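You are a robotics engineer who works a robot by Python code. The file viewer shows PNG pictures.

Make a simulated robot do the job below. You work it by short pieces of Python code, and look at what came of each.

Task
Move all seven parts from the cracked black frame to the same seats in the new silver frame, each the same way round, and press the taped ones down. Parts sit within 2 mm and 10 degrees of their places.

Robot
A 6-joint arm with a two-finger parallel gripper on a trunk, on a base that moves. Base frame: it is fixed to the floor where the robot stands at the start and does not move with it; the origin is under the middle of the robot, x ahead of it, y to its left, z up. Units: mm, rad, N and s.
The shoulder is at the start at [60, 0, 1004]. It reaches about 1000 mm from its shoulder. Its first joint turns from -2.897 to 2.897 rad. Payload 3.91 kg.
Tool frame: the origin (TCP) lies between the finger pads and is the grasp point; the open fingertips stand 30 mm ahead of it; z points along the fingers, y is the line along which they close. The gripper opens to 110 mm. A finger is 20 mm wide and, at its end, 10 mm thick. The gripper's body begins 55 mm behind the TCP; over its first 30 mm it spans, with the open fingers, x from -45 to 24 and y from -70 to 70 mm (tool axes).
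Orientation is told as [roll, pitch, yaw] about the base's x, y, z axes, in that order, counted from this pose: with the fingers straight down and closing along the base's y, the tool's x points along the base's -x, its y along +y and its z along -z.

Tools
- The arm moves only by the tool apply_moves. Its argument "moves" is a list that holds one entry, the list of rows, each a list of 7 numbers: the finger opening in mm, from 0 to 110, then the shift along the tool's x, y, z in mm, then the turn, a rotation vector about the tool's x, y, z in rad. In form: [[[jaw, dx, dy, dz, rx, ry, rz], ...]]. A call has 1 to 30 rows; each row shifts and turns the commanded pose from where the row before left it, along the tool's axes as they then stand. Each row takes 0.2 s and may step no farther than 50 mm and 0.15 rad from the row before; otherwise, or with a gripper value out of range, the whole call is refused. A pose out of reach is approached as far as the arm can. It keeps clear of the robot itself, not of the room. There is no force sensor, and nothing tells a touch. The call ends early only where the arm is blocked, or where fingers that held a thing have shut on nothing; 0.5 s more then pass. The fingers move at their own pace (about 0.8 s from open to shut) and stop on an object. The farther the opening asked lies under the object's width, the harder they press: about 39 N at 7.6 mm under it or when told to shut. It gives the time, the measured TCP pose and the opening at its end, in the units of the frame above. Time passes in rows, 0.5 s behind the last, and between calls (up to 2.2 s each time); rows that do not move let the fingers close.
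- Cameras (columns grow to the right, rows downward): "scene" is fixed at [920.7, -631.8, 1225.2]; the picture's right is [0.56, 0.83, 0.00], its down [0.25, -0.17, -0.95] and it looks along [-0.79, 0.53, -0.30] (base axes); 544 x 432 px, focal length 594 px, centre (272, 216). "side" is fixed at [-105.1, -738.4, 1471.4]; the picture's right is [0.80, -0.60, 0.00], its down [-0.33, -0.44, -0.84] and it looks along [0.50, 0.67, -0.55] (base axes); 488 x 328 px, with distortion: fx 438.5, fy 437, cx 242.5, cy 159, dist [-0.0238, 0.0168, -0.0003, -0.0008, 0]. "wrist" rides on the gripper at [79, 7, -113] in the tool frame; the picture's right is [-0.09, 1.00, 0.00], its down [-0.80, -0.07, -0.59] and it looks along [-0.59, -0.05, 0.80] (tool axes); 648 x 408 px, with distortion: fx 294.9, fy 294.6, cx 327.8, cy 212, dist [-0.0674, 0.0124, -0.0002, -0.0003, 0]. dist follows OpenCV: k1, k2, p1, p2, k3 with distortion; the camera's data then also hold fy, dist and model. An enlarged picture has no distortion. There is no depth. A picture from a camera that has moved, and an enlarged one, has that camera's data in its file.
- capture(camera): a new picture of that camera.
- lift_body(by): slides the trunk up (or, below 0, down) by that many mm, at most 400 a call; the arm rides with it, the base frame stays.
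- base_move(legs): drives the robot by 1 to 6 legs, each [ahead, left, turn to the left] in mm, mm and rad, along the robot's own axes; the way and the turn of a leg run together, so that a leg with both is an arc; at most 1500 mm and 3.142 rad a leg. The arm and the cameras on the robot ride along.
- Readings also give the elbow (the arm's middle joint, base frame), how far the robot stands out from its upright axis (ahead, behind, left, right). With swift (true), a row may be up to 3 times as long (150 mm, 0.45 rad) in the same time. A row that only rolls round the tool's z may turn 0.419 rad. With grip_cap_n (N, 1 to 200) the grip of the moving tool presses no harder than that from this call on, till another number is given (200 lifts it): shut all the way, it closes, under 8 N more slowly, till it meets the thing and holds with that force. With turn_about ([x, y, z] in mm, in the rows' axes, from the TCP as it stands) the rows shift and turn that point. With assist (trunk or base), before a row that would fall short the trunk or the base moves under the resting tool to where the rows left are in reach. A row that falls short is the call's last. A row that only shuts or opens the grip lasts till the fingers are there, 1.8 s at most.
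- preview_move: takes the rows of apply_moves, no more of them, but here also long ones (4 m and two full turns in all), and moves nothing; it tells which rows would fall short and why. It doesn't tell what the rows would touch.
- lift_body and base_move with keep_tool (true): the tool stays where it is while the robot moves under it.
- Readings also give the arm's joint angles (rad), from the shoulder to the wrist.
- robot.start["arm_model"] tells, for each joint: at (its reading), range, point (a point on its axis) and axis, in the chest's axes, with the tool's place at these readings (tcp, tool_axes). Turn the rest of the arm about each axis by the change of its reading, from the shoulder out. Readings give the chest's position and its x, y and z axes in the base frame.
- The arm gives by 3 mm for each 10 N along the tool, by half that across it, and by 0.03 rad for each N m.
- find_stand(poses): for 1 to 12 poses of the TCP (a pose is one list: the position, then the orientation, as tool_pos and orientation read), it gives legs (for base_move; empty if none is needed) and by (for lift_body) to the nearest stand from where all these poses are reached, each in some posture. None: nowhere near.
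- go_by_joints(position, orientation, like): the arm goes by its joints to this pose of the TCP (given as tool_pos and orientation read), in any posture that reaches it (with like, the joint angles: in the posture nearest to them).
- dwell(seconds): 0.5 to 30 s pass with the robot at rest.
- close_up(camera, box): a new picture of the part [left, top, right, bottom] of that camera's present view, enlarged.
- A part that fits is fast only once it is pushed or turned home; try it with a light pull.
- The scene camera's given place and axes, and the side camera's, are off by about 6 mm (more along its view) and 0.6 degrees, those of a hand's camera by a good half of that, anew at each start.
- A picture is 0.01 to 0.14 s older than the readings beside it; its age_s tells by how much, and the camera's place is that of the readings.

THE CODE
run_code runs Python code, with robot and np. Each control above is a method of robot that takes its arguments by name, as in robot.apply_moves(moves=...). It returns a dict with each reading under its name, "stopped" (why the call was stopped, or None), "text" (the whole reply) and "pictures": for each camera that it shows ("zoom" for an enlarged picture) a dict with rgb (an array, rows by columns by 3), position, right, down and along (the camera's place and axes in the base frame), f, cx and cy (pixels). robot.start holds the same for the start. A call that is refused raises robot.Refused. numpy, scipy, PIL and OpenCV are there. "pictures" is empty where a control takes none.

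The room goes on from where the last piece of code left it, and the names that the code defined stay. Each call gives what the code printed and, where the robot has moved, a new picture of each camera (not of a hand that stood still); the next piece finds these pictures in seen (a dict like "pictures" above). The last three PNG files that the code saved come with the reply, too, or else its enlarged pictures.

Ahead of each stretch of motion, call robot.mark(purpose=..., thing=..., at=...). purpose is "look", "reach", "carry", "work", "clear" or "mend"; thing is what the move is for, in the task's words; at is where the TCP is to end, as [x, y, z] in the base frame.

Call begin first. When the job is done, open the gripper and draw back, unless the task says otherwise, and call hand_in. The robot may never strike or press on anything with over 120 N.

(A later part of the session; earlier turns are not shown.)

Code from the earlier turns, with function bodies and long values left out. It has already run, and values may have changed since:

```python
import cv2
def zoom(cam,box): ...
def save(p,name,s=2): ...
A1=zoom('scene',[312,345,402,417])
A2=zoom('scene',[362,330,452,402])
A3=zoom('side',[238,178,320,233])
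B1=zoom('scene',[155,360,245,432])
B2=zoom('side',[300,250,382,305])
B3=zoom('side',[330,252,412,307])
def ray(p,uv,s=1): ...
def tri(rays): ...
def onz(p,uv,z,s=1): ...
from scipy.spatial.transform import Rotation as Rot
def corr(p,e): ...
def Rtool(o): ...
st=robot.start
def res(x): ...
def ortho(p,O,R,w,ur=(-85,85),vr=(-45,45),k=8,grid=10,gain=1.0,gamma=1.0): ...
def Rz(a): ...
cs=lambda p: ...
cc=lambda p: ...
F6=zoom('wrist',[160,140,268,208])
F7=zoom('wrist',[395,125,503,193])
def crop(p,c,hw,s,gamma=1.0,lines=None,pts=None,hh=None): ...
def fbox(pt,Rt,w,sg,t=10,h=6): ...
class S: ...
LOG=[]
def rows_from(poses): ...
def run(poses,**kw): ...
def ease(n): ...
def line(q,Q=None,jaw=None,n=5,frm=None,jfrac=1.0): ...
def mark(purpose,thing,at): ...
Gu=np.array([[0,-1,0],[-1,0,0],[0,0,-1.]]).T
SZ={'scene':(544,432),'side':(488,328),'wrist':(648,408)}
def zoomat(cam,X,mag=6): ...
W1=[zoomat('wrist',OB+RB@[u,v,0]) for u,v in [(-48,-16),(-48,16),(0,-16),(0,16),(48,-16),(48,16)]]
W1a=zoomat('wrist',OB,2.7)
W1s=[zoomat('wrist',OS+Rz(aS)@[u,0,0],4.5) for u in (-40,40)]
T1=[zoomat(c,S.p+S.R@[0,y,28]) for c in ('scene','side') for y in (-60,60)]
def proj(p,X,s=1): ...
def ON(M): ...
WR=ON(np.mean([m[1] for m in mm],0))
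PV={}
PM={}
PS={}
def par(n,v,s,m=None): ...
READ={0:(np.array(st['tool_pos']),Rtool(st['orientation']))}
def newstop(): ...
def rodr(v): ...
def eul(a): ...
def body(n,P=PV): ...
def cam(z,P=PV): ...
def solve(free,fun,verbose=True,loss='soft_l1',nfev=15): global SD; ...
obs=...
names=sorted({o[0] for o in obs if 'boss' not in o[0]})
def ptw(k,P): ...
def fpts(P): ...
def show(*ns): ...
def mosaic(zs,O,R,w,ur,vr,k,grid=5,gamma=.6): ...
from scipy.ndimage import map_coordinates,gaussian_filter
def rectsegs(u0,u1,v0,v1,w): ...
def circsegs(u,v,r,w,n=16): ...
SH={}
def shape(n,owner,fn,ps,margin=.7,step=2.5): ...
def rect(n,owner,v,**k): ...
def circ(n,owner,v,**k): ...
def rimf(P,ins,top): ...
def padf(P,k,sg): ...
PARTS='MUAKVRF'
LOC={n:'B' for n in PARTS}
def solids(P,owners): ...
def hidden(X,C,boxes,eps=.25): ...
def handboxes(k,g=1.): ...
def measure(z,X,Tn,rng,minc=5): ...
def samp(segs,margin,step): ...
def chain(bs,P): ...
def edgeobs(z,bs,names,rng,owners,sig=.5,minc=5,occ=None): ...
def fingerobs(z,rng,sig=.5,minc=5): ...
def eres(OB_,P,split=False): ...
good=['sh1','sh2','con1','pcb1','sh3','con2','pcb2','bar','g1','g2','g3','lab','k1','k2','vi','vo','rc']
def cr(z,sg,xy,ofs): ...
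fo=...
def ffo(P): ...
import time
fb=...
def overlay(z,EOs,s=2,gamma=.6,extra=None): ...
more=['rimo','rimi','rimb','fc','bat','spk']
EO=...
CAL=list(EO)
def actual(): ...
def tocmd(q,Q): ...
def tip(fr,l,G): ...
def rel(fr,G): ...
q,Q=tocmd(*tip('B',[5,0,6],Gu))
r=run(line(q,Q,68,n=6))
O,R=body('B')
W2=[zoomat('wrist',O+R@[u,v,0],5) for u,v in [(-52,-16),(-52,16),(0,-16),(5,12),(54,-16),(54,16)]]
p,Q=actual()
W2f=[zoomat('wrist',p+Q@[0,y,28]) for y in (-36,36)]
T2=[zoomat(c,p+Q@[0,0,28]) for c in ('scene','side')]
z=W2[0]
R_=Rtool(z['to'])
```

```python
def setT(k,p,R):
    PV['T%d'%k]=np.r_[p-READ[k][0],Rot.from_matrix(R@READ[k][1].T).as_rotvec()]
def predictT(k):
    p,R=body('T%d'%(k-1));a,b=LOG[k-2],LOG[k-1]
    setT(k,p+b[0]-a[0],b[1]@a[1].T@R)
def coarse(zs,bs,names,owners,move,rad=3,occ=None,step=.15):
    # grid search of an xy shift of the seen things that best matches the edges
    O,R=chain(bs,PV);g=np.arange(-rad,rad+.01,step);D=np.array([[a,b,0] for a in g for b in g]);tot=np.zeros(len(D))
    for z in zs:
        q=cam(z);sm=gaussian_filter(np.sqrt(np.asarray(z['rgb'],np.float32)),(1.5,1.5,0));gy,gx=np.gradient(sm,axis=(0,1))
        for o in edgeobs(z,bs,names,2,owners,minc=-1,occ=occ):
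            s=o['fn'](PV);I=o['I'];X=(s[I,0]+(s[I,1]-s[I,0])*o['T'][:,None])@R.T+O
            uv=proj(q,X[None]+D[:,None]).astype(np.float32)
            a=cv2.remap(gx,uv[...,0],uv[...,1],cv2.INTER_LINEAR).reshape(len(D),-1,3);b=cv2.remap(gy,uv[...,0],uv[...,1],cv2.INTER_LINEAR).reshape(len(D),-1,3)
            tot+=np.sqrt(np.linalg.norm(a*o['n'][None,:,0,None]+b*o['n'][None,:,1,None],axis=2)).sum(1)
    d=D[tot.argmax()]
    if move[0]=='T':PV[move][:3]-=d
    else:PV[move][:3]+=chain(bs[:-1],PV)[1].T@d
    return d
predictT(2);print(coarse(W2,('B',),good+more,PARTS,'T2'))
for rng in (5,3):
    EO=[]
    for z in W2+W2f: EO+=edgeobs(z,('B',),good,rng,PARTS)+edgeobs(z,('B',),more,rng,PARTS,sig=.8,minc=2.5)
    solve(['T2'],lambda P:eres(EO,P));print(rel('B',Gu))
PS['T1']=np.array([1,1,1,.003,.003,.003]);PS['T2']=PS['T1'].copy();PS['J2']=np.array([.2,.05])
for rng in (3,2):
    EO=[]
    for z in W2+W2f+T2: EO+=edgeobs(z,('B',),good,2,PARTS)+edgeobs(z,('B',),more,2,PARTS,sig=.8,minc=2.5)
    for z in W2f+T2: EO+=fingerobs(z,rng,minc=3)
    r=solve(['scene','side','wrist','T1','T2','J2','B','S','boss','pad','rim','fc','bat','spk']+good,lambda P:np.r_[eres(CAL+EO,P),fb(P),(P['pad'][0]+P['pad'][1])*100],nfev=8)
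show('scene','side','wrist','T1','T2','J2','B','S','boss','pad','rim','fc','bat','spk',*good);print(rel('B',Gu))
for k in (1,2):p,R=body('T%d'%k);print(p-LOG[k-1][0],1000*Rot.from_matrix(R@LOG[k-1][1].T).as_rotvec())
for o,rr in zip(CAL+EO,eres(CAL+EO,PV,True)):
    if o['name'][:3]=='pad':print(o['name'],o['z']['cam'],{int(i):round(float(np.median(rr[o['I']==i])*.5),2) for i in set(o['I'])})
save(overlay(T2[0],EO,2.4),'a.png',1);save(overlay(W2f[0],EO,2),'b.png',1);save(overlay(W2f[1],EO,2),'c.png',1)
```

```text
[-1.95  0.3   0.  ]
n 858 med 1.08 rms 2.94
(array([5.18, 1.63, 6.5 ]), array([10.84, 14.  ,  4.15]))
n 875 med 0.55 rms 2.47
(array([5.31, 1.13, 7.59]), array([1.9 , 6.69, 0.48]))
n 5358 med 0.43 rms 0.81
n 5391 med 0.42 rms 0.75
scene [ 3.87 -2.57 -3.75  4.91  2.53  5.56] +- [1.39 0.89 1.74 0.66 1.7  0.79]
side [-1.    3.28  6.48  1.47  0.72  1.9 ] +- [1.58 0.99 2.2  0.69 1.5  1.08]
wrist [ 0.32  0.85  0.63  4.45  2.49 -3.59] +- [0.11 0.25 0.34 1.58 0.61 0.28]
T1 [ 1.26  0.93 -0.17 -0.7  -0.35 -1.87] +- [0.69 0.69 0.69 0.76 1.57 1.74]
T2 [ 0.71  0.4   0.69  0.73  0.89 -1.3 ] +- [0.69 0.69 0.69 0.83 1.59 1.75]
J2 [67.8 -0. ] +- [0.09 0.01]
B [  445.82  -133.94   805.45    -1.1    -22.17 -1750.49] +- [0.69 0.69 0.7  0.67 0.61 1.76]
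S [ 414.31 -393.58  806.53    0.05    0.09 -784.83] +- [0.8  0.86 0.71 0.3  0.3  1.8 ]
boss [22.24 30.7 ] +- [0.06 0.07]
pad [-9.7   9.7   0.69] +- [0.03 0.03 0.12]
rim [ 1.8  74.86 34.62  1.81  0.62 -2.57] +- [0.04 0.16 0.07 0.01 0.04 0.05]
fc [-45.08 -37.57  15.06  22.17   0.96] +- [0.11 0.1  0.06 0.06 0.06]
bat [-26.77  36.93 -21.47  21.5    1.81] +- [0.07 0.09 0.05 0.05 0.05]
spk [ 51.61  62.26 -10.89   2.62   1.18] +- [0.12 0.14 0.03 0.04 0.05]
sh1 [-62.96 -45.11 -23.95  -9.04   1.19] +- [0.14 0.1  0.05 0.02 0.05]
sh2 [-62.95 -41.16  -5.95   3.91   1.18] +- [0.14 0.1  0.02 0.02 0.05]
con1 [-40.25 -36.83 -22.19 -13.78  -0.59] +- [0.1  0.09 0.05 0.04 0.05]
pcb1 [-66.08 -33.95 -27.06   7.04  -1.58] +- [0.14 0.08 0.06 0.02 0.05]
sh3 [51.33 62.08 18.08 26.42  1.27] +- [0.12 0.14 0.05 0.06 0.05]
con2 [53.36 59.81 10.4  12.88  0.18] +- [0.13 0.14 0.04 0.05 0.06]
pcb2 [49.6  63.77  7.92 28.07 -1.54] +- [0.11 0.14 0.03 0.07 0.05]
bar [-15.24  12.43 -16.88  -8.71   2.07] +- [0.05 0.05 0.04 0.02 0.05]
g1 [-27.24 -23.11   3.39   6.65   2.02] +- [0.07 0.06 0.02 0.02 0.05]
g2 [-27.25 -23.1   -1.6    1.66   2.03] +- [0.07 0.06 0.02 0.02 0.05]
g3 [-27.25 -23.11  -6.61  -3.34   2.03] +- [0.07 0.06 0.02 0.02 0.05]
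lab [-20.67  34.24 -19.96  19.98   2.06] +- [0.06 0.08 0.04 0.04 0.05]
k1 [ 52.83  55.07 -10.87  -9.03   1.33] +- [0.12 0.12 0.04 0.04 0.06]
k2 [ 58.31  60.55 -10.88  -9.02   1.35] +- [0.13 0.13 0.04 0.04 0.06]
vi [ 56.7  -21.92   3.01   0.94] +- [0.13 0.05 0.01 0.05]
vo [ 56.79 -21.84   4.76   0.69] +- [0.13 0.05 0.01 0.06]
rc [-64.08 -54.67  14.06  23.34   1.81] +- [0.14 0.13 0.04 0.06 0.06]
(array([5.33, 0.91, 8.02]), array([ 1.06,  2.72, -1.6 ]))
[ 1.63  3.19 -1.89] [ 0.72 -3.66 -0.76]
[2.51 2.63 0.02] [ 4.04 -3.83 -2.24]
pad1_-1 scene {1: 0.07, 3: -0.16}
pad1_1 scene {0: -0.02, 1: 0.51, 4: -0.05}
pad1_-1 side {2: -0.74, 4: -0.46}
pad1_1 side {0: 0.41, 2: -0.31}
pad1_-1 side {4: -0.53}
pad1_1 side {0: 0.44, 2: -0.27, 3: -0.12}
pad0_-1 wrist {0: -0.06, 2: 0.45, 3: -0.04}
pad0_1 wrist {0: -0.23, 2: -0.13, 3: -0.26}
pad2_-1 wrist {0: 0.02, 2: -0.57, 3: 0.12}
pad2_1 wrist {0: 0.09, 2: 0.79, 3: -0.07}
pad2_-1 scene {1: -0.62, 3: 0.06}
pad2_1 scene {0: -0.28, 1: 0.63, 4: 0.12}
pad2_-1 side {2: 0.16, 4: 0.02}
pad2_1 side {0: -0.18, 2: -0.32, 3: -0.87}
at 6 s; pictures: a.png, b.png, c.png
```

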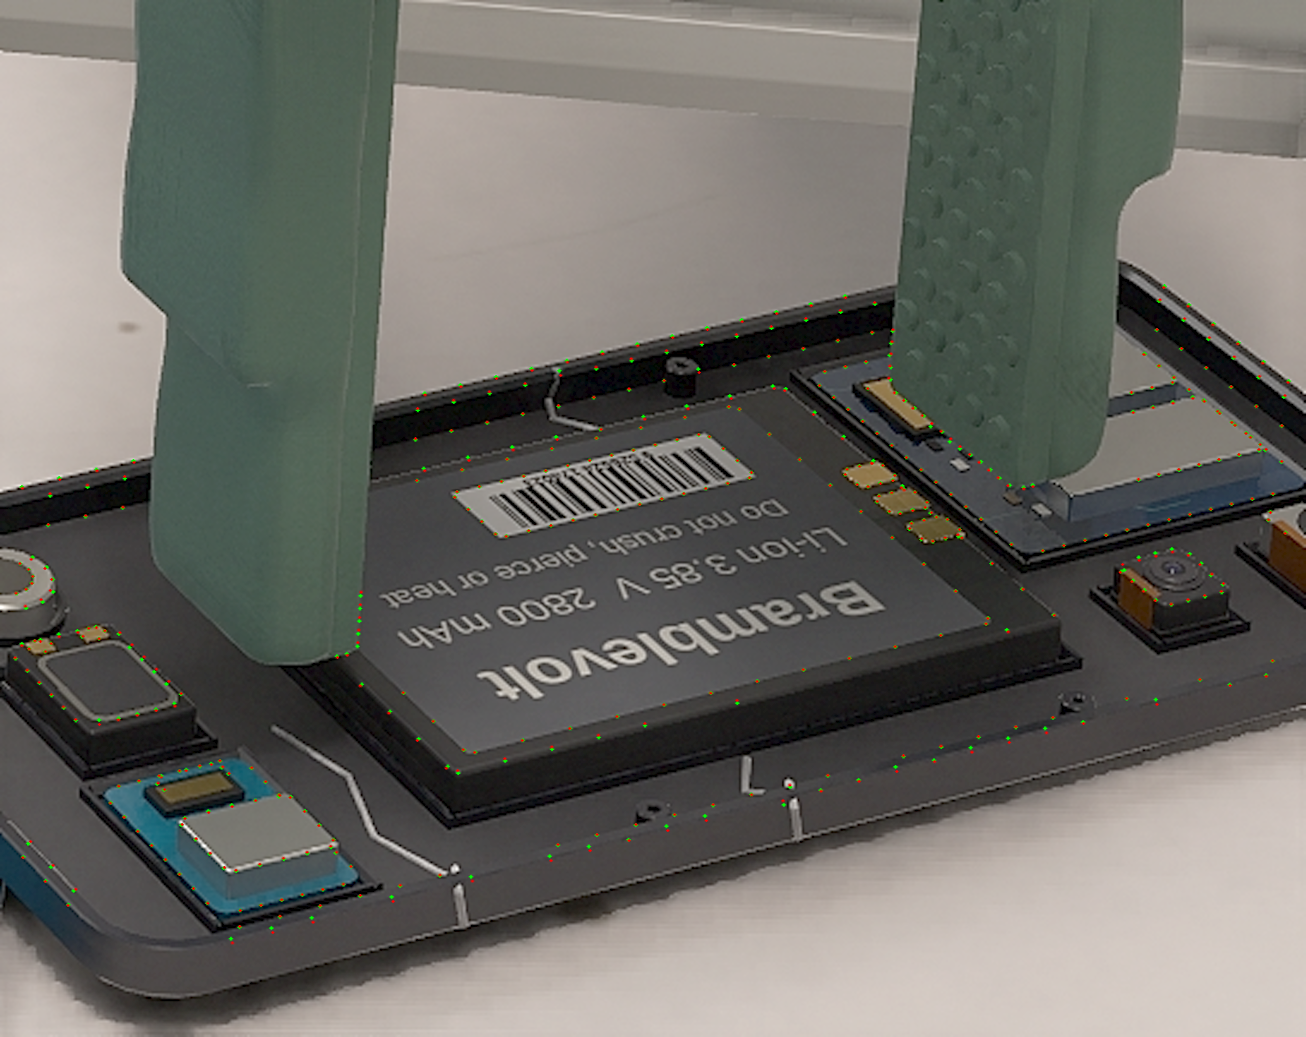

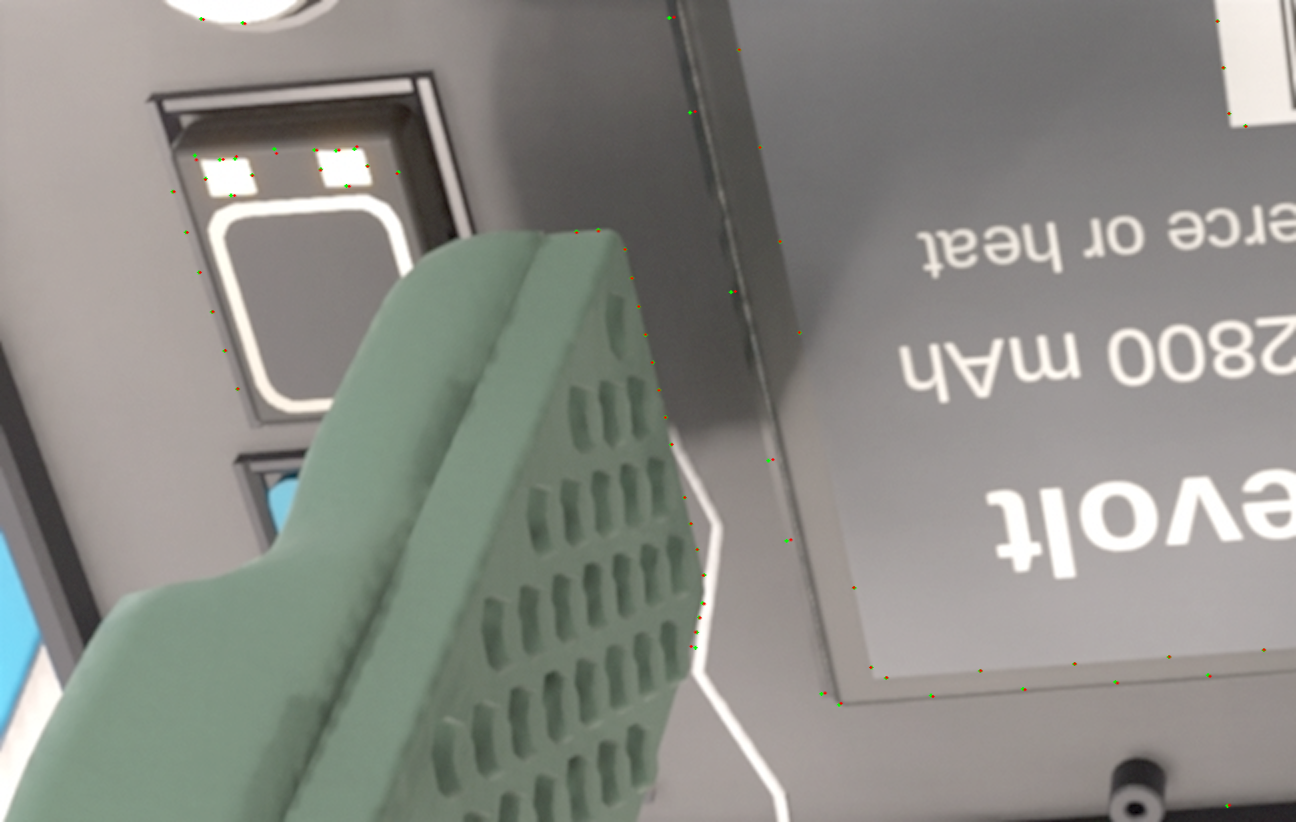

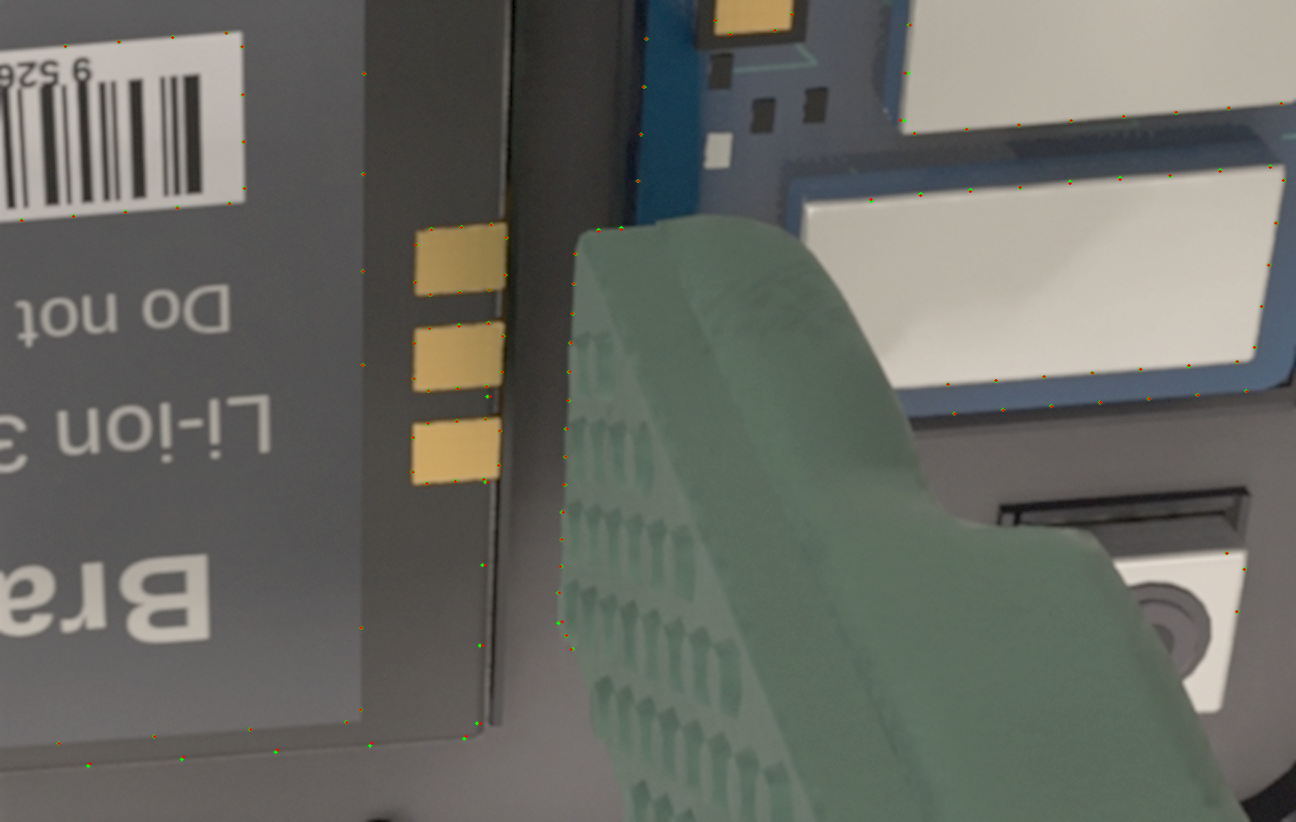

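```python
CAL+=EO
def zoomat(cm,X,mag=6):
    p=dict(st['pictures'][cm]);p['cam']=cm;p['k']=len(LOG);p=cam(p)
    c=proj(p,X);W,H=SZ[cm];w,h=W/mag,H/mag
    l=min(max(c[0]-w/2,0),W-w);t=min(max(c[1]-h/2,0),H-h)
    z=zoom(cm,[l,t,l+w,t+h]);z['cam']=cm;z['k']=len(LOG)
    return z
def newstop():
    k=len(LOG)
    if 'T%d'%k not in PV:
        READ[k]=(np.array(S.last['tool_pos']),Rtool(S.last['orientation']))
        par('T%d'%k,np.zeros(6),[1.5,1.5,1.5,.005,.005,.005]);par('J%d'%k,[S.last['grip_width'],0],[.3,.1]);predictT(k)
    return k
def go(poses,**kw):
    r=run(poses,**kw);newstop();return r
def own(fr): return ''.join(o for o in PARTS if LOC[o]==fr)
def nm(L,ow): return [n for n in L if SH[n]['owner']=='frame' or SH[n]['owner'] in ow]
def offs(k=None):
    k=k or len(LOG);p,R=body('T%d'%k);print('actual-cmd',p-LOG[k-1][0],1000*Rot.from_matrix(R@LOG[k-1][1].T).as_rotvec(),'actual-read',PV['T%d'%k][:3])
def locB(G,occ=None):
    k=len(LOG);O,R=body('B');ow=own('B')
    zs=[zoomat('wrist',O+R@[u,0,0],3.3) for u in (-42,44)]
    coarse(zs,('B',),nm(good+more,ow),ow,'T%d'%k,occ=occ)
    for rng in (5,4,3,2):
        EO=[]
        for z in zs: EO+=edgeobs(z,('B',),nm(good,ow),rng,ow,occ=occ)+edgeobs(z,('B',),nm(more,ow),rng,ow,sig=.8,minc=2.5,occ=occ)
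        solve(['T%d'%k],lambda P:eres(EO,P)*min(1,2/rng),verbose=rng==2)
    print('tip in frame',*rel('B',G));offs();return zs,EO
zs,EO=locB(Gu)
q,Q=tocmd(*tip('B',[5,0,3],Gu))
r=go(line(q,Q,68,n=3))
zs,EO=locB(Gu)
```

```text
n 549 med 0.32 rms 0.58
tip in frame [5.34 0.89 8.06] [-0.24  2.36 -1.7 ]
actual-cmd [2.53 2.63 0.05] [ 3.91 -2.49 -2.36] actual-read [0.73 0.39 0.72]
t 7.3 stopped None cmd [ 442.56 -140.77  838.5 ] read-cmd [-0.66  0.07 -0.3 ] rot err mrad [-1.31  1.4  -1.62] jaw 68 67.7
n 536 med 0.34 rms 0.59
tip in frame [ 5.27 -1.65  2.35] [-5.1  -5.73 -1.77]
actual-cmd [ 1.04  2.78 -0.59] [-0.84  3.5  -4.24] actual-read [ 1.71  2.71 -0.29]
at 7 s; pictures: scene, wrist, side, 064_zoom.png, 066_zoom.png, 067_zoom.png
```

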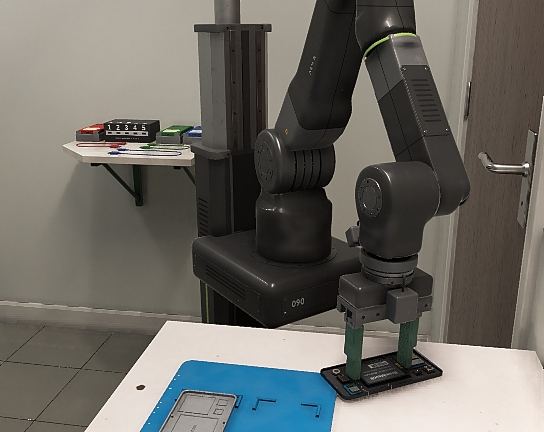

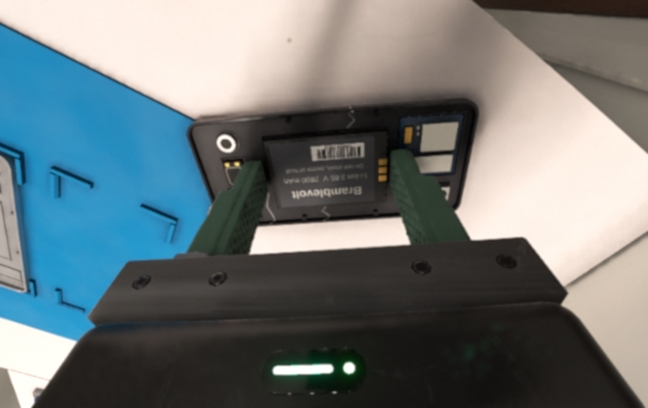

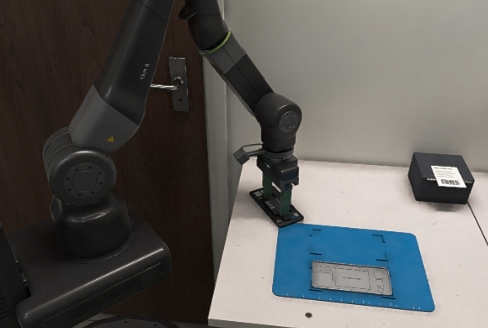

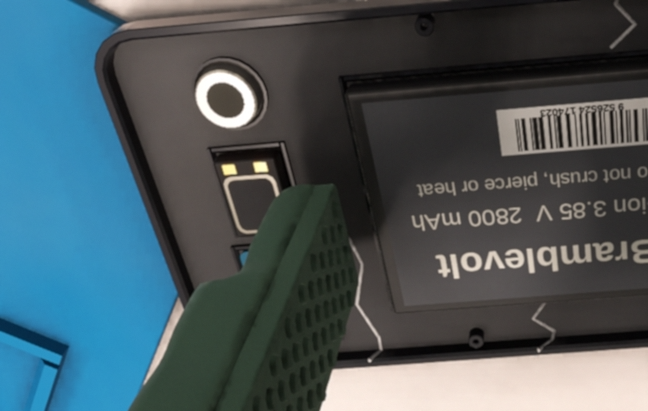

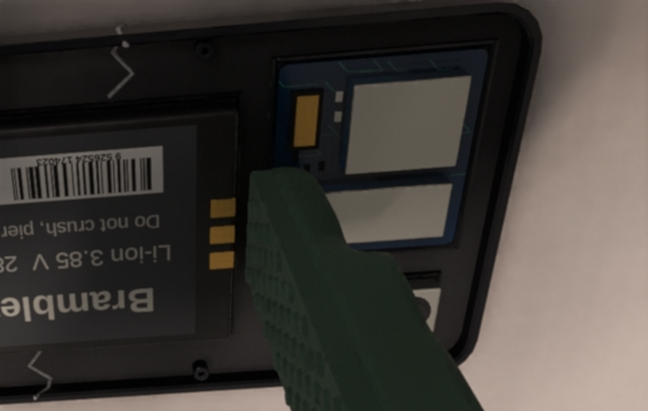

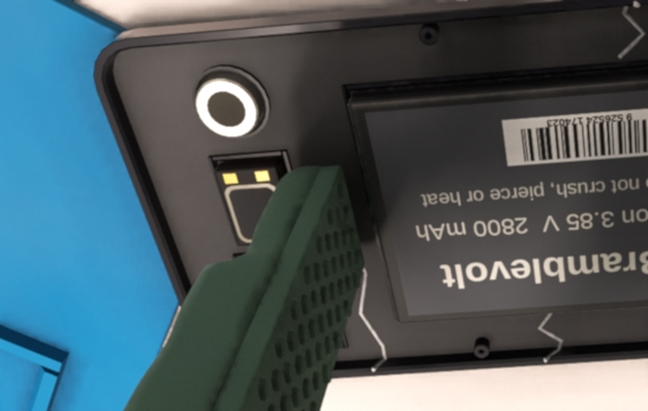

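```python
AM=st['arm_model'];JI=[0,1,3,4,5,6]
def fk(qs):
    R=np.eye(3);t=np.zeros(3);ax=[];pts=[]
    for i,a in zip(JI,qs):
        w=np.array(AM['axis'][i]);w/=np.linalg.norm(w);c=np.array(AM['point'][i]);ax.append(R@w);pts.append(R@c+t)
        r=rodr(w*(a-AM['at'][i]));t=t+R@(c-r@c);R=R@r
    p=R@np.array(AM['tcp'])+t;J=np.array([np.r_[np.cross(w,p-c),w] for w,c in zip(ax,pts)]).T
    return p+[0,-1,1003.5],R@ON(np.array(AM['tool_axes']).T),J
def ik(p,R,q0):
    q=np.array(q0,float)
    for _ in range(20):
        a,B_,J=fk(q);q+=np.linalg.solve(J,np.r_[p-a,Rot.from_matrix(R@B_.T).as_rotvec()])
    return q
def jrep(ks):
    prev=None
    for k in ks:
        c=LOG[k-1];qr=np.array(c[3]['joint angles'])[JI];qc=ik(c[0],c[1],qr);qa=ik(*body('T%d'%k),qr)
        print(k,'read',qr*1000,'chest',c[3]['chest position'],c[3]['robot x, y, heading'])
        print('   dcmd',None if prev is None else (qc-prev)*1000,'\n   act-cmd',(qa-qc)*1000,' read-cmd',(qr-qc)*1000);prev=qc
jrep([1,2,3])
print(fk(np.array(st['joint angles'])[JI])[0],st['tool_pos'])
for z in (W1a,W2[0],zs[0]):
    q=cam(z);print(z['position']-q['position'],1000*Rot.from_matrix(ON(np.array([z['right'],z['down'],z['along']]).T)@np.array([q['right'],q['down'],q['along']])).as_rotvec())
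```

```text
1 read [ 169.  546. 1820.  -30.  771.   33.] chest [-0.3, -0.6, 1003.1] [-0.2, 2.3, 0.002]
   dcmd None 
   act-cmd [-7.91  3.67  1.59  1.62 -8.59  7.68]  read-cmd [-4.9  -0.49  2.76  0.29 -6.93  4.14]
2 read [ 178.  681. 1841.  -37.  621.   31.] chest [-0.1, -0.7, 1003.1] [-0.2, 2.3, 0.002]
   dcmd [   6.18  134.5    23.5    -9.76 -154.98    2.74] 
   act-cmd [-5.39  1.31 -5.19  7.47  2.16  1.63]  read-cmd [-2.08  0.01  0.26  3.04 -1.95 -0.6 ]
3 read [ 175.  693. 1848.  -51.  606.   45.] chest [-0.1, -0.7, 1003.1] [-0.2, 2.3, 0.002]
   dcmd [ -1.93  10.76   5.62  -5.09 -16.47   4.8 ] 
   act-cmd [-7.98  2.35 -1.59 -2.22  2.92 13.98]  read-cmd [-3.15  1.24  1.64 -5.87 -0.47  8.61]
[  14.3  -325.3  1203.18] [12.9, -325.2, 1203.0]
[-2.61 -0.26  0.7 ] [-0.21 -2.8  -3.91]
[-0.48 -1.9  -1.16] [-1.43 -4.55 -2.64]
[-2.16 -2.23 -0.34] [-2.22 -4.53 -2.18]
at 7 s; pictures: none, as the robot has not moved
```

```python
q,Q=tocmd(*tip('B',[5,-.6,-.2],Gu))
r=go(line(q,None,68,n=1))
zs,EO=locB(Gu);jrep([3,4]);save(zoomat('scene',body('B')[0]),'a.png')
```

```text
t 7.8 stopped None cmd [ 443.45 -140.89  835.95] read-cmd [ 0.35  0.79 -0.15] rot err mrad [-1.31  1.4  -1.62] jaw 68 67.7
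n 515 med 0.34 rms 0.59
tip in frame [ 5.66 -0.8  -0.52] [-4.3  -5.8  -1.79]
actual-cmd [ 0.88  2.31 -0.91] [-1.04  2.73 -4.24] actual-read [ 0.53  1.51 -0.76]
3 read [ 175.  693. 1848.  -51.  606.   45.] chest [-0.1, -0.7, 1003.1] [-0.2, 2.3, 0.002]
   dcmd None 
   act-cmd [-7.98  2.35 -1.59 -2.22  2.92 13.98]  read-cmd [-3.15  1.24  1.64 -5.87 -0.47  8.61]
4 read [ 176.  700. 1847.  -51.  600.   45.] chest [0.0, -0.7, 1003.1] [-0.2, 2.3, 0.002]
   dcmd [-0.1   7.13 -1.83 -0.35 -5.3   0.52] 
   act-cmd [-6.77  2.9  -1.   -2.51  0.95 13.06]  read-cmd [-2.05  1.11  2.47 -5.52 -1.18  8.08]
at 8 s; pictures: scene, wrist, side, a.png
```

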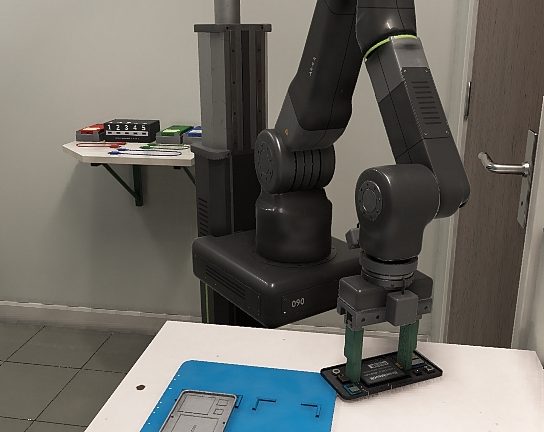

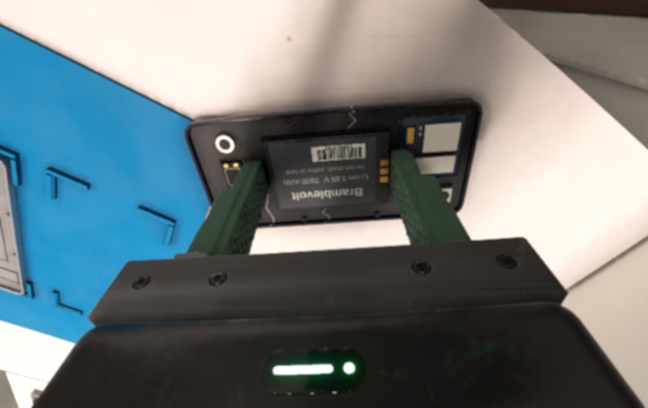

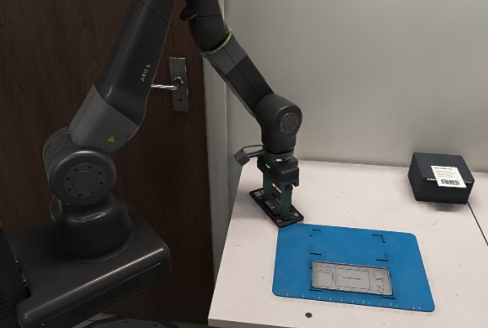

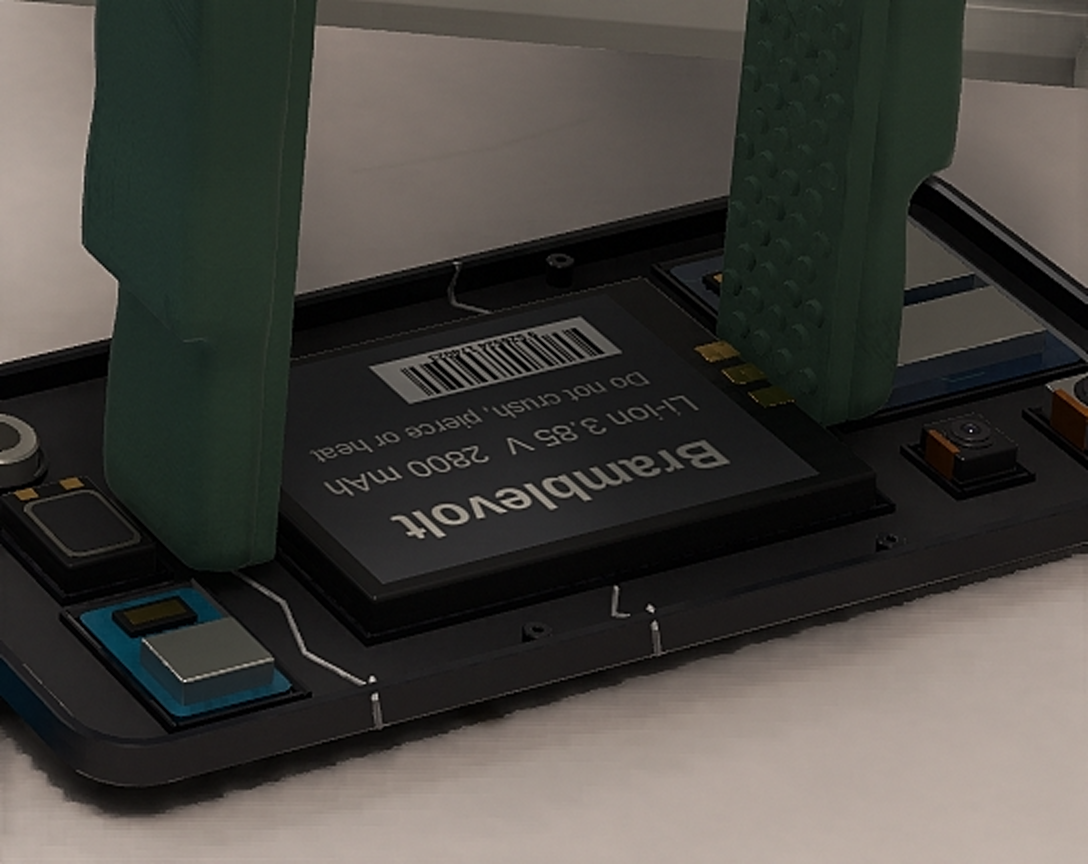

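```python
def hold(jaw,n=1): return [(S.p.copy(),S.R,jaw)]*n
O,R=body('B');q=S.p+R@[-.5,0,0]
r=go([(q,S.R,68),(q,S.R,0)],grip_cap_n=10)
zs,EO=locB(Gu);save(zoomat('scene',body('B')[0]),'a.png');save(np.hstack([overlay(z,EO,1) for z in zs[::-1]]),'b.png',1)
```

```text
t 8.9 stopped None cmd [ 443.54 -140.4   835.94] read-cmd [-0.64  0.8  -0.64] rot err mrad [ 0.02  3.19 -0.63] jaw 0 63.5
n 494 med 0.45 rms 1.01
tip in frame [ 4.97 -0.76 -1.28] [-2.45 -4.52 -0.34]
actual-cmd [ 0.9   2.45 -1.67] [-0.11  0.71 -2.75] actual-read [ 1.53  1.65 -1.03]
at 9 s; pictures: scene, wrist, side, a.png, b.png
```

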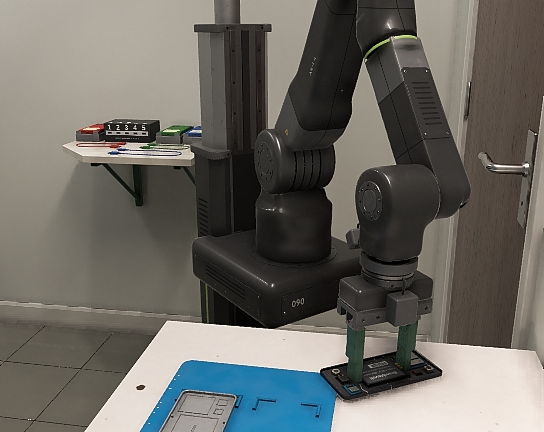

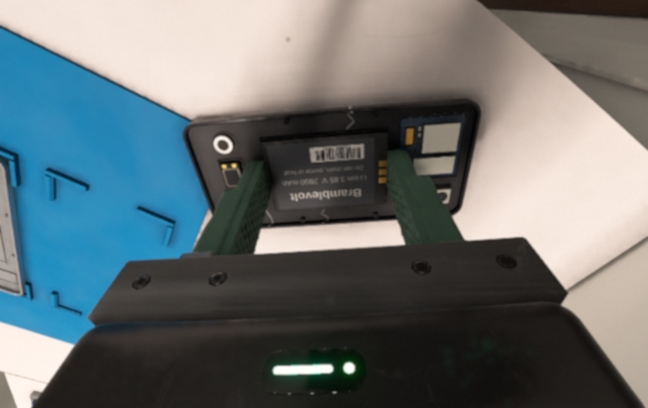

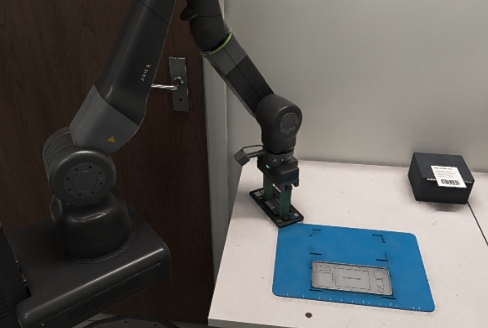

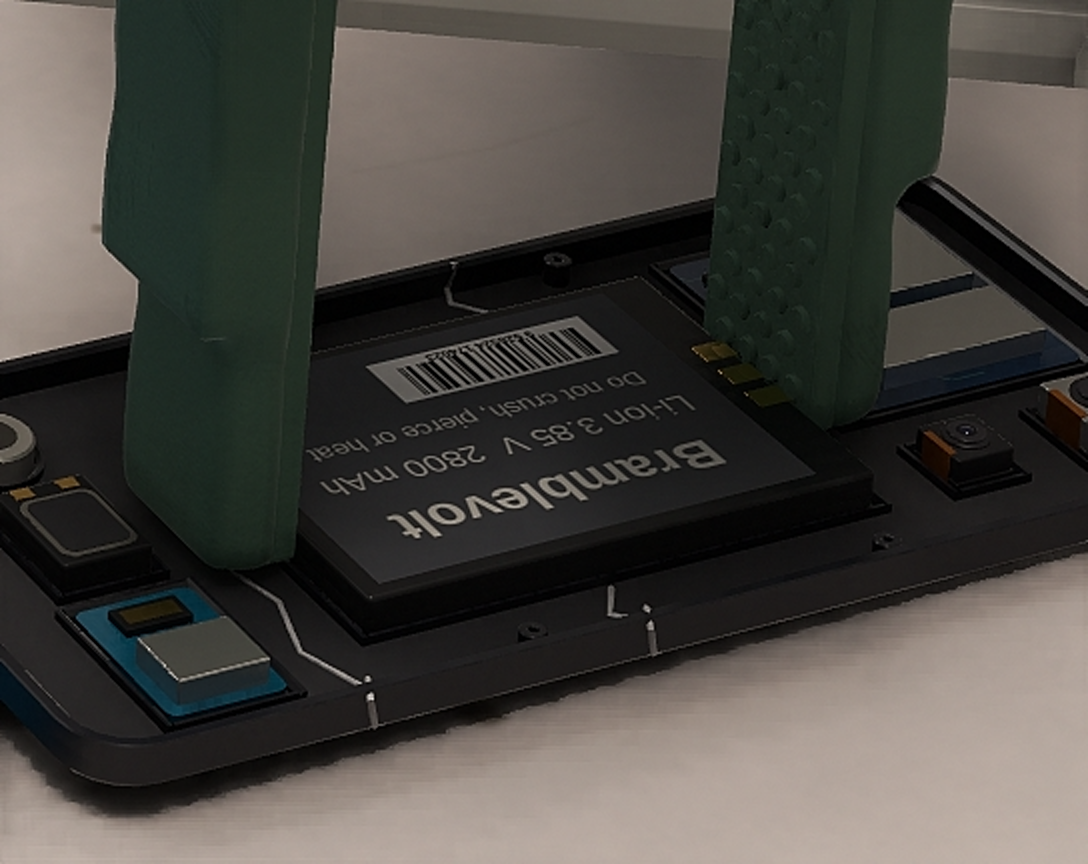

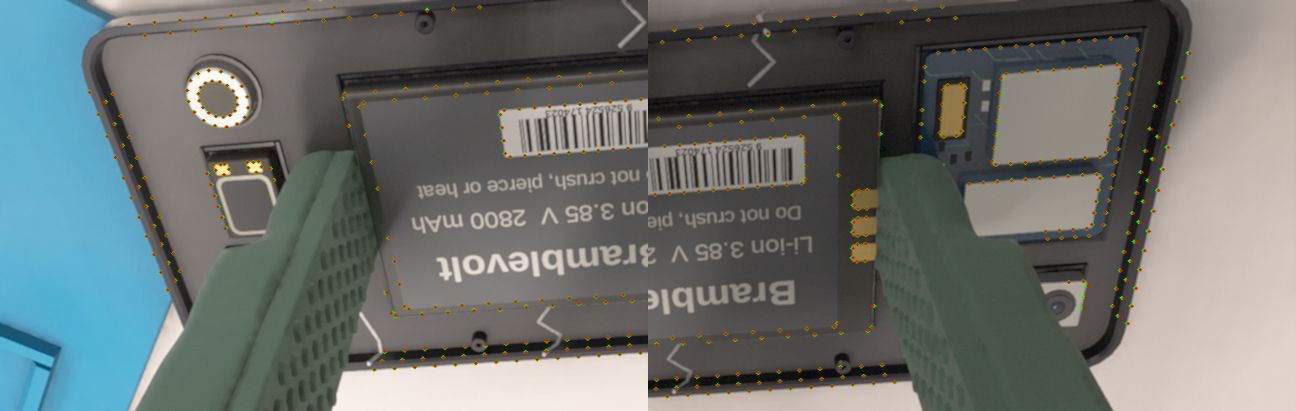

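```python
CEN=dict(M=[-50,-10,-2.6],U=[56.7,18,-2.6],A=[5,0,-2.6],K=[56.7,-4.2,-2.6],V=[56.7,-21.9,-2.6],R=[-59.4,18.65,-2.6],F=[-41.35,18.62,-2.6])
CEN={k:np.array(v,float) for k,v in CEN.items()};HT={}
def body(n,P=PV):
    if n[0]=='h':return HT[n[1]]
    v=P[n]
    if n[0]=='T':
        p,R=READ[int(n[1:])];return p+v[:3],rodr(v[3:])@R
    if n[0]=='q':
        R=eul(v[3:6]);c=CEN[n[1]];return c+v[:3]-R@c,R
    return v[:3],eul(v[3:6])
SEATP=[.3,.3,.01,.0005,.0005,.02]
for o in PARTS:par('q'+o,np.zeros(6),SEATP)
def pchain(o,k=None): return ('T%d'%(k or len(LOG)),'h'+o,'q'+o) if LOC[o]=='H' else (LOC[o],'q'+o)
def pnames(o,L): return [n for n in L if SH[n]['owner']==o]
def show(*ns):
    for n in ns:
        v=PV[n].copy();sd=SD.get(n,np.zeros(len(v))).copy()
        if len(v)==6 and (n in('scene','side','wrist') or n[0] in 'TBSq'): v[3:]*=1000;sd[3:]*=1000
        print(n,v,'+-',sd)
def heldocc():
    out=[]
    for o in own('H'):
        b=solids(PV,o)[:-4]+np.array([-1,1,-1,1,-.5,.5]);out.append((pchain(o),b))
    return out
FRN={'B':['rimo','rimi','rimb'],'S':['rimo','rimi','rimb']}
def allobs(zs,fr,rng,fingers=True):
    EO=[];ow=own(fr);occ=heldocc()
    for z in zs:
        g=rng if z['cam']=='wrist' else max(2,rng*.7)
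        EO+=edgeobs(z,(fr,),FRN[fr],g,ow,sig=.7,minc=2.5,occ=occ)
        for o in ow: EO+=edgeobs(z,pchain(o),pnames(o,good),g,ow,occ=occ)+edgeobs(z,pchain(o),pnames(o,more),g,ow,sig=1.,minc=2.5,occ=occ)
        for o in own('H'): EO+=edgeobs(z,pchain(o),pnames(o,good),g,o)+edgeobs(z,pchain(o),pnames(o,more),g,o,sig=1.,minc=2.5)
        if fingers and z['cam']!='wrist': EO+=fingerobs(z,g,minc=3)
    return EO
def locB(G,verbose=True):
    k=len(LOG);O,R=body('B');ow=own('B');T='T%d'%k;B0=PV['B'].copy()
    zf=[zoomat('scene',O,4.4),zoomat('side',O)]
    zs=[zoomat('wrist',O+R@[u,0,0],3.3) for u in (-42,44)]
    PM['B']=PV['B'].copy();PS['B']=np.array([1,1,.1,.003,.001,.02])
    for o in ow:PM['q'+o]=PV['q'+o]*[1,1,0,0,0,1];PS['q'+o]=np.array([.1,.1,.01,.0005,.0005,.01])
    coarse(zf,('B',),nm(good+more,ow),ow,'B',occ=heldocc(),rad=2.1)
    for rng in (4,3):
        EO=allobs(zf,'B',rng,False);EO=[o for o in EO if o['bs'][0]=='B'];solve(['B'],lambda P:eres(EO,P),verbose=False,nfev=5)
    coarse(zs,('B',),nm(good+more,ow),ow,T,occ=heldocc(),rad=3.6)
    for rng in (6,5,4,3):
        EO=[o for o in allobs(zs,'B',rng) if o['bs'][0]=='B'];solve([T],lambda P:eres(EO,P)*min(1,1.5/rng),verbose=False,nfev=5)
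    for rng in (3,2):
        EO=allobs(zs+zf,'B',rng);solve([T,'B']+['q'+o for o in ow+own('H')],lambda P:eres(EO,P),verbose=rng==2,nfev=5)
    print('tip in frame',*rel('B',G));offs();print('B moved',(PV['B']-B0)*[1,1,1,1e3,1e3,1e3])
    print({o:list(np.round(PV['q'+o][[0,1,5]]*[1,1,1e3],2).tolist()) for o in ow});show(*['q'+o for o in own('H')])
    return zs+zf,EO
def take(o):
    p,Q=actual();O,R=body(LOC[o]);HT[o]=(Q.T@(O-p),Q.T@R);LOC[o]='H';PM['q'+o]=PV['q'+o].copy();PS['q'+o]=np.array([.4,.4,.3,.03,.03,.03])
zs,EO=locB(Gu);take('A')
O,R=body('B');mark('carry','battery',tip('S',[5,0,-.5],Gu)[0])
r=go(line(S.p+R@[0,0,5],None,0,n=4))
zs,EO=locB(Gu);save(zs[2],'a.png');save(np.hstack([overlay(z,EO,1) for z in zs[1::-1]]),'b.png',1)
```

```text
n 1504 med 0.35 rms 0.78
tip in frame [ 4.8  -0.88 -1.01] [-6.68 -5.68 -1.5 ]
actual-cmd [ 0.71  2.27 -1.3 ] [-0.24  4.95 -5.11] actual-read [ 1.34  1.47 -0.66]
B moved [-0.22 -0.37  0.1   0.05  0.28 -1.11]
{'M': [-0.37, 0.04, 0.19], 'U': [-0.02, 0.05, -1.73], 'A': [-0.03, 0.03, -0.31], 'K': [-0.02, -0.03, -2.32], 'V': [-0.01, 0.0, -0.1], 'R': [0.18, 0.04, -1.83], 'F': [0.06, 0.02, 0.29]}
t 10.0 stopped None cmd [ 443.56 -140.3   840.94] read-cmd [ 1.44  0.5  -0.84] rot err mrad [ 0.02  3.19 -0.63] jaw 0 63.5
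n 1121 med 0.75 rms 1.46
tip in frame [ 3.02 -2.38  3.73] [-5.62 13.22  4.45]
actual-cmd [ 1.58  1.29 -1.26] [16.13 -4.08  1.57] actual-read [ 0.14  0.8  -0.43]
B moved [ 2.32 -2.51  0.33  5.07 -1.2   0.59]
{'M': [-0.26, 0.24, 0.78], 'U': [0.21, 0.03, -5.61], 'K': [-0.28, 0.4, 1.72], 'V': [-0.14, 0.22, -0.01], 'R': [0.29, 0.08, -2.24], 'F': [-0.01, 0.03, 0.61]}
qA [-0.04 -0.03  0.1  -0.67  7.54  1.99] +- [0.02 0.03 0.04 1.17 1.5  0.82]
at 10 s; pictures: scene, wrist, side, a.png, b.png
```

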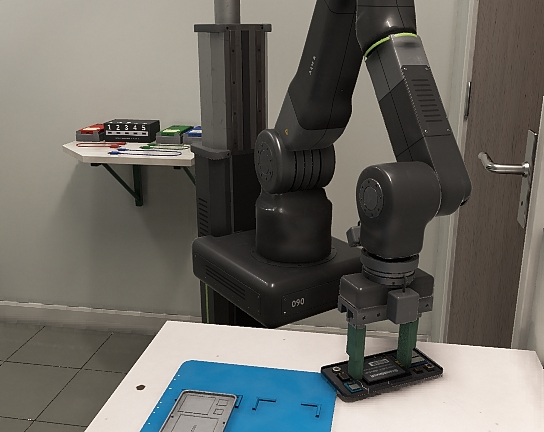

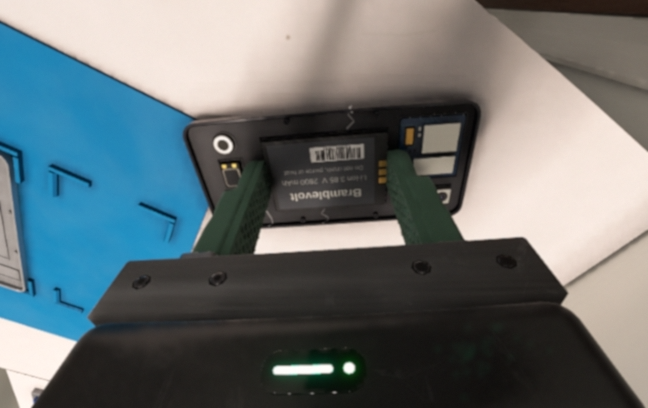

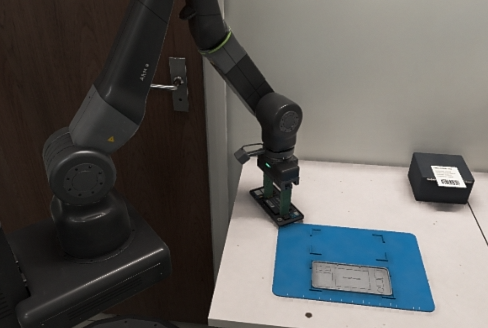

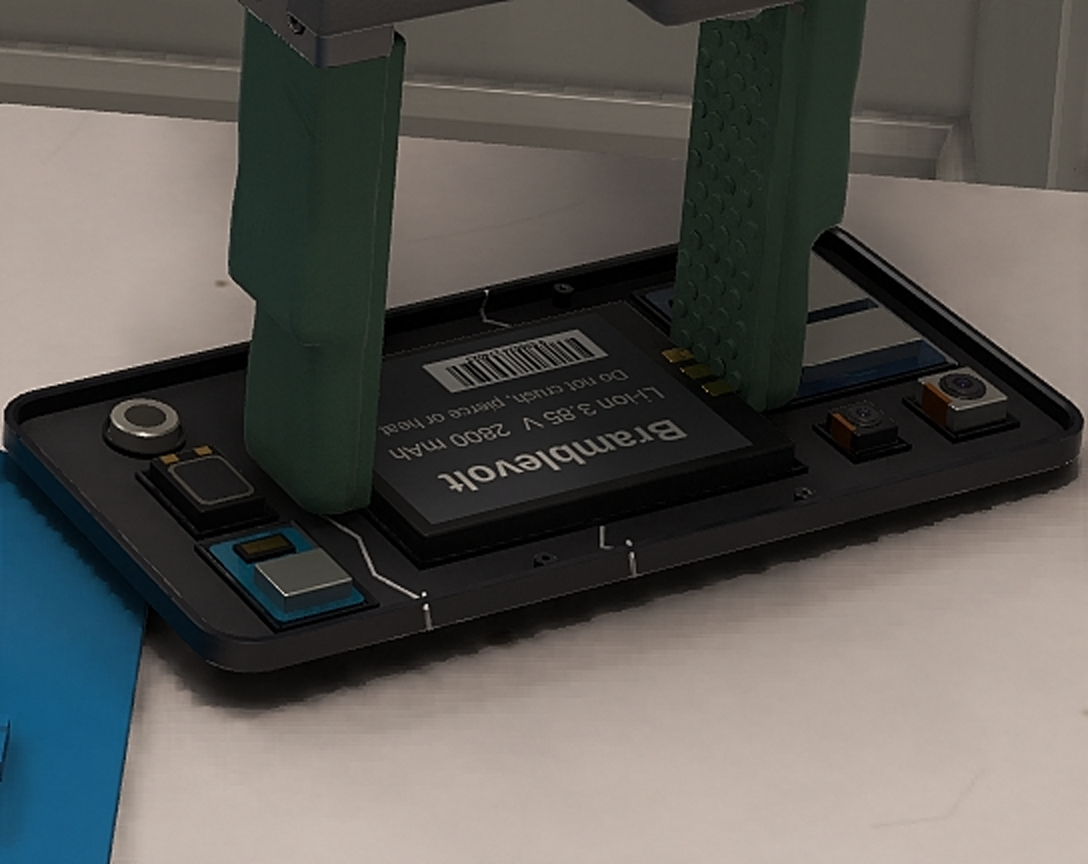

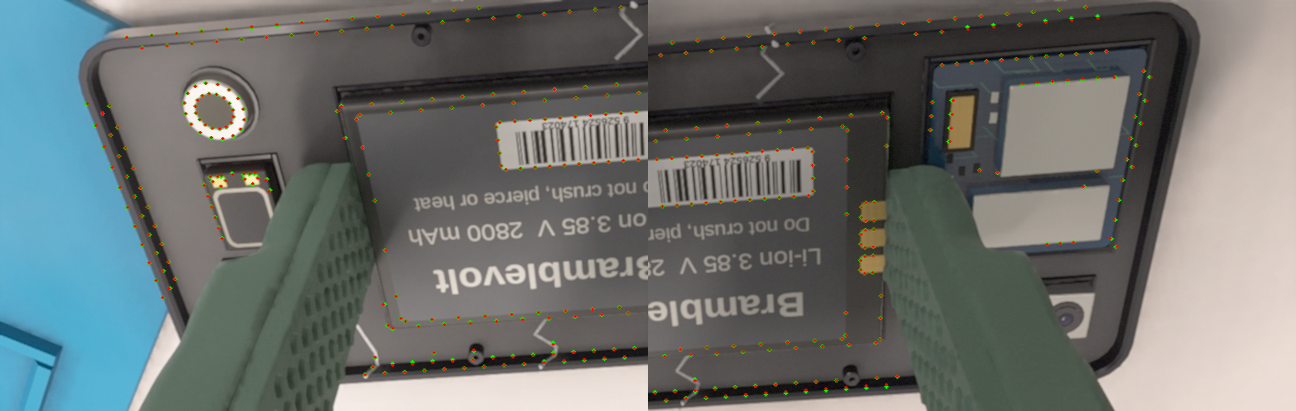

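```python
Brest=PM['B'].copy()
for o in own('B'):PV['q'+o]=PM['q'+o].copy()
PV['qA']=PM['qA'].copy()
def locB(G,air=False):
    k=len(LOG);O,R=body('B');ow=own('B');T='T%d'%k;B0=PV['B'].copy()
    zf=[zoomat('scene',O,4.2),zoomat('side',O)]
    zs=[zoomat('wrist',O+R@[u,0,0],3.3) for u in (-42,44)]
    PM['B']=PV['B'].copy();PS['B']=np.array([2,2,2,.03,.03,.03] if air else [1,1,.1,.003,.001,.02])
    for o in ow:PM['q'+o]=PV['q'+o]*[1,1,0,0,0,1];PS['q'+o]=np.array([.1,.1,.01,.0005,.0005,.01])
    coarse(zf,('B',),nm(good+more,ow),ow,'B',occ=heldocc(),rad=2.1)
    for rng in (6,4,3):
        EO=allobs(zf,'B',rng,False);EO=[o for o in EO if o['bs'][0]=='B'];solve(['B'],lambda P:eres(EO,P)*min(1,2/rng),verbose=False,nfev=5)
    coarse(zs,('B',),nm(good+more,ow),ow,T,occ=heldocc(),rad=3.6)
    for rng in (6,5,4,3):
        EO=[o for o in allobs(zs,'B',rng) if o['bs'][0]=='B'];solve([T],lambda P:eres(EO,P)*min(1,1.5/rng),verbose=False,nfev=5)
    for rng in (3,2):
        EO=allobs(zs+zf,'B',rng);solve([T,'B']+['q'+o for o in ow+own('H')],lambda P:eres(EO,P),verbose=rng==2,nfev=5)
    print('tip in frame',*rel('B',G));offs();print('B moved',(PV['B']-B0)*[1,1,1,1e3,1e3,1e3],'from rest',(PV['B']-Brest)*[1,1,1,1e3,1e3,1e3])
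    print({o:list(np.round(PV['q'+o][[0,1,5]]*[1,1,1e3],2).tolist()) for o in ow});show(*['q'+o for o in own('H')])
    return zs+zf,EO
def followB(o):
    O,R=chain(('T%d'%len(LOG),'h'+o),PV);PV['B']=np.r_[O,Rot.from_matrix(R).as_euler('xyz')]
predictT(len(LOG));followB('A')
zs,EO=locB(Gu,True);save(zs[2],'a.png');save(np.hstack([overlay(z,EO,1) for z in zs[1::-1]]),'b.png',1)
save(zoom('scene',[242,370,332,432]),'c.png')
```

```text
n 1413 med 0.41 rms 0.93
tip in frame [ 4.78 -0.9  -0.97] [-6.93 -6.13 -1.56]
actual-cmd [ 0.74  1.94 -2.01] [-2.3   4.34 -5.38] actual-read [-0.69  1.45 -1.17]
B moved [ 0.07 -0.42 -0.75  1.22 -1.47 -0.23] from rest [ 0.1  -0.31  4.25  1.22 -1.47 -0.23]
{'M': [-0.41, 0.05, 0.7], 'U': [-0.08, 0.02, -6.09], 'K': [-0.02, 0.03, 0.75], 'V': [-0.01, 0.0, -0.12], 'R': [0.23, 0.05, -5.43], 'F': [0.07, -0.03, 0.06]}
qA [-0.02  0.11 -0.1   3.4  -0.54 -1.19] +- [0.02 0.02 0.03 1.08 1.22 0.72]
at 10 s; pictures: a.png, b.png, c.png
```

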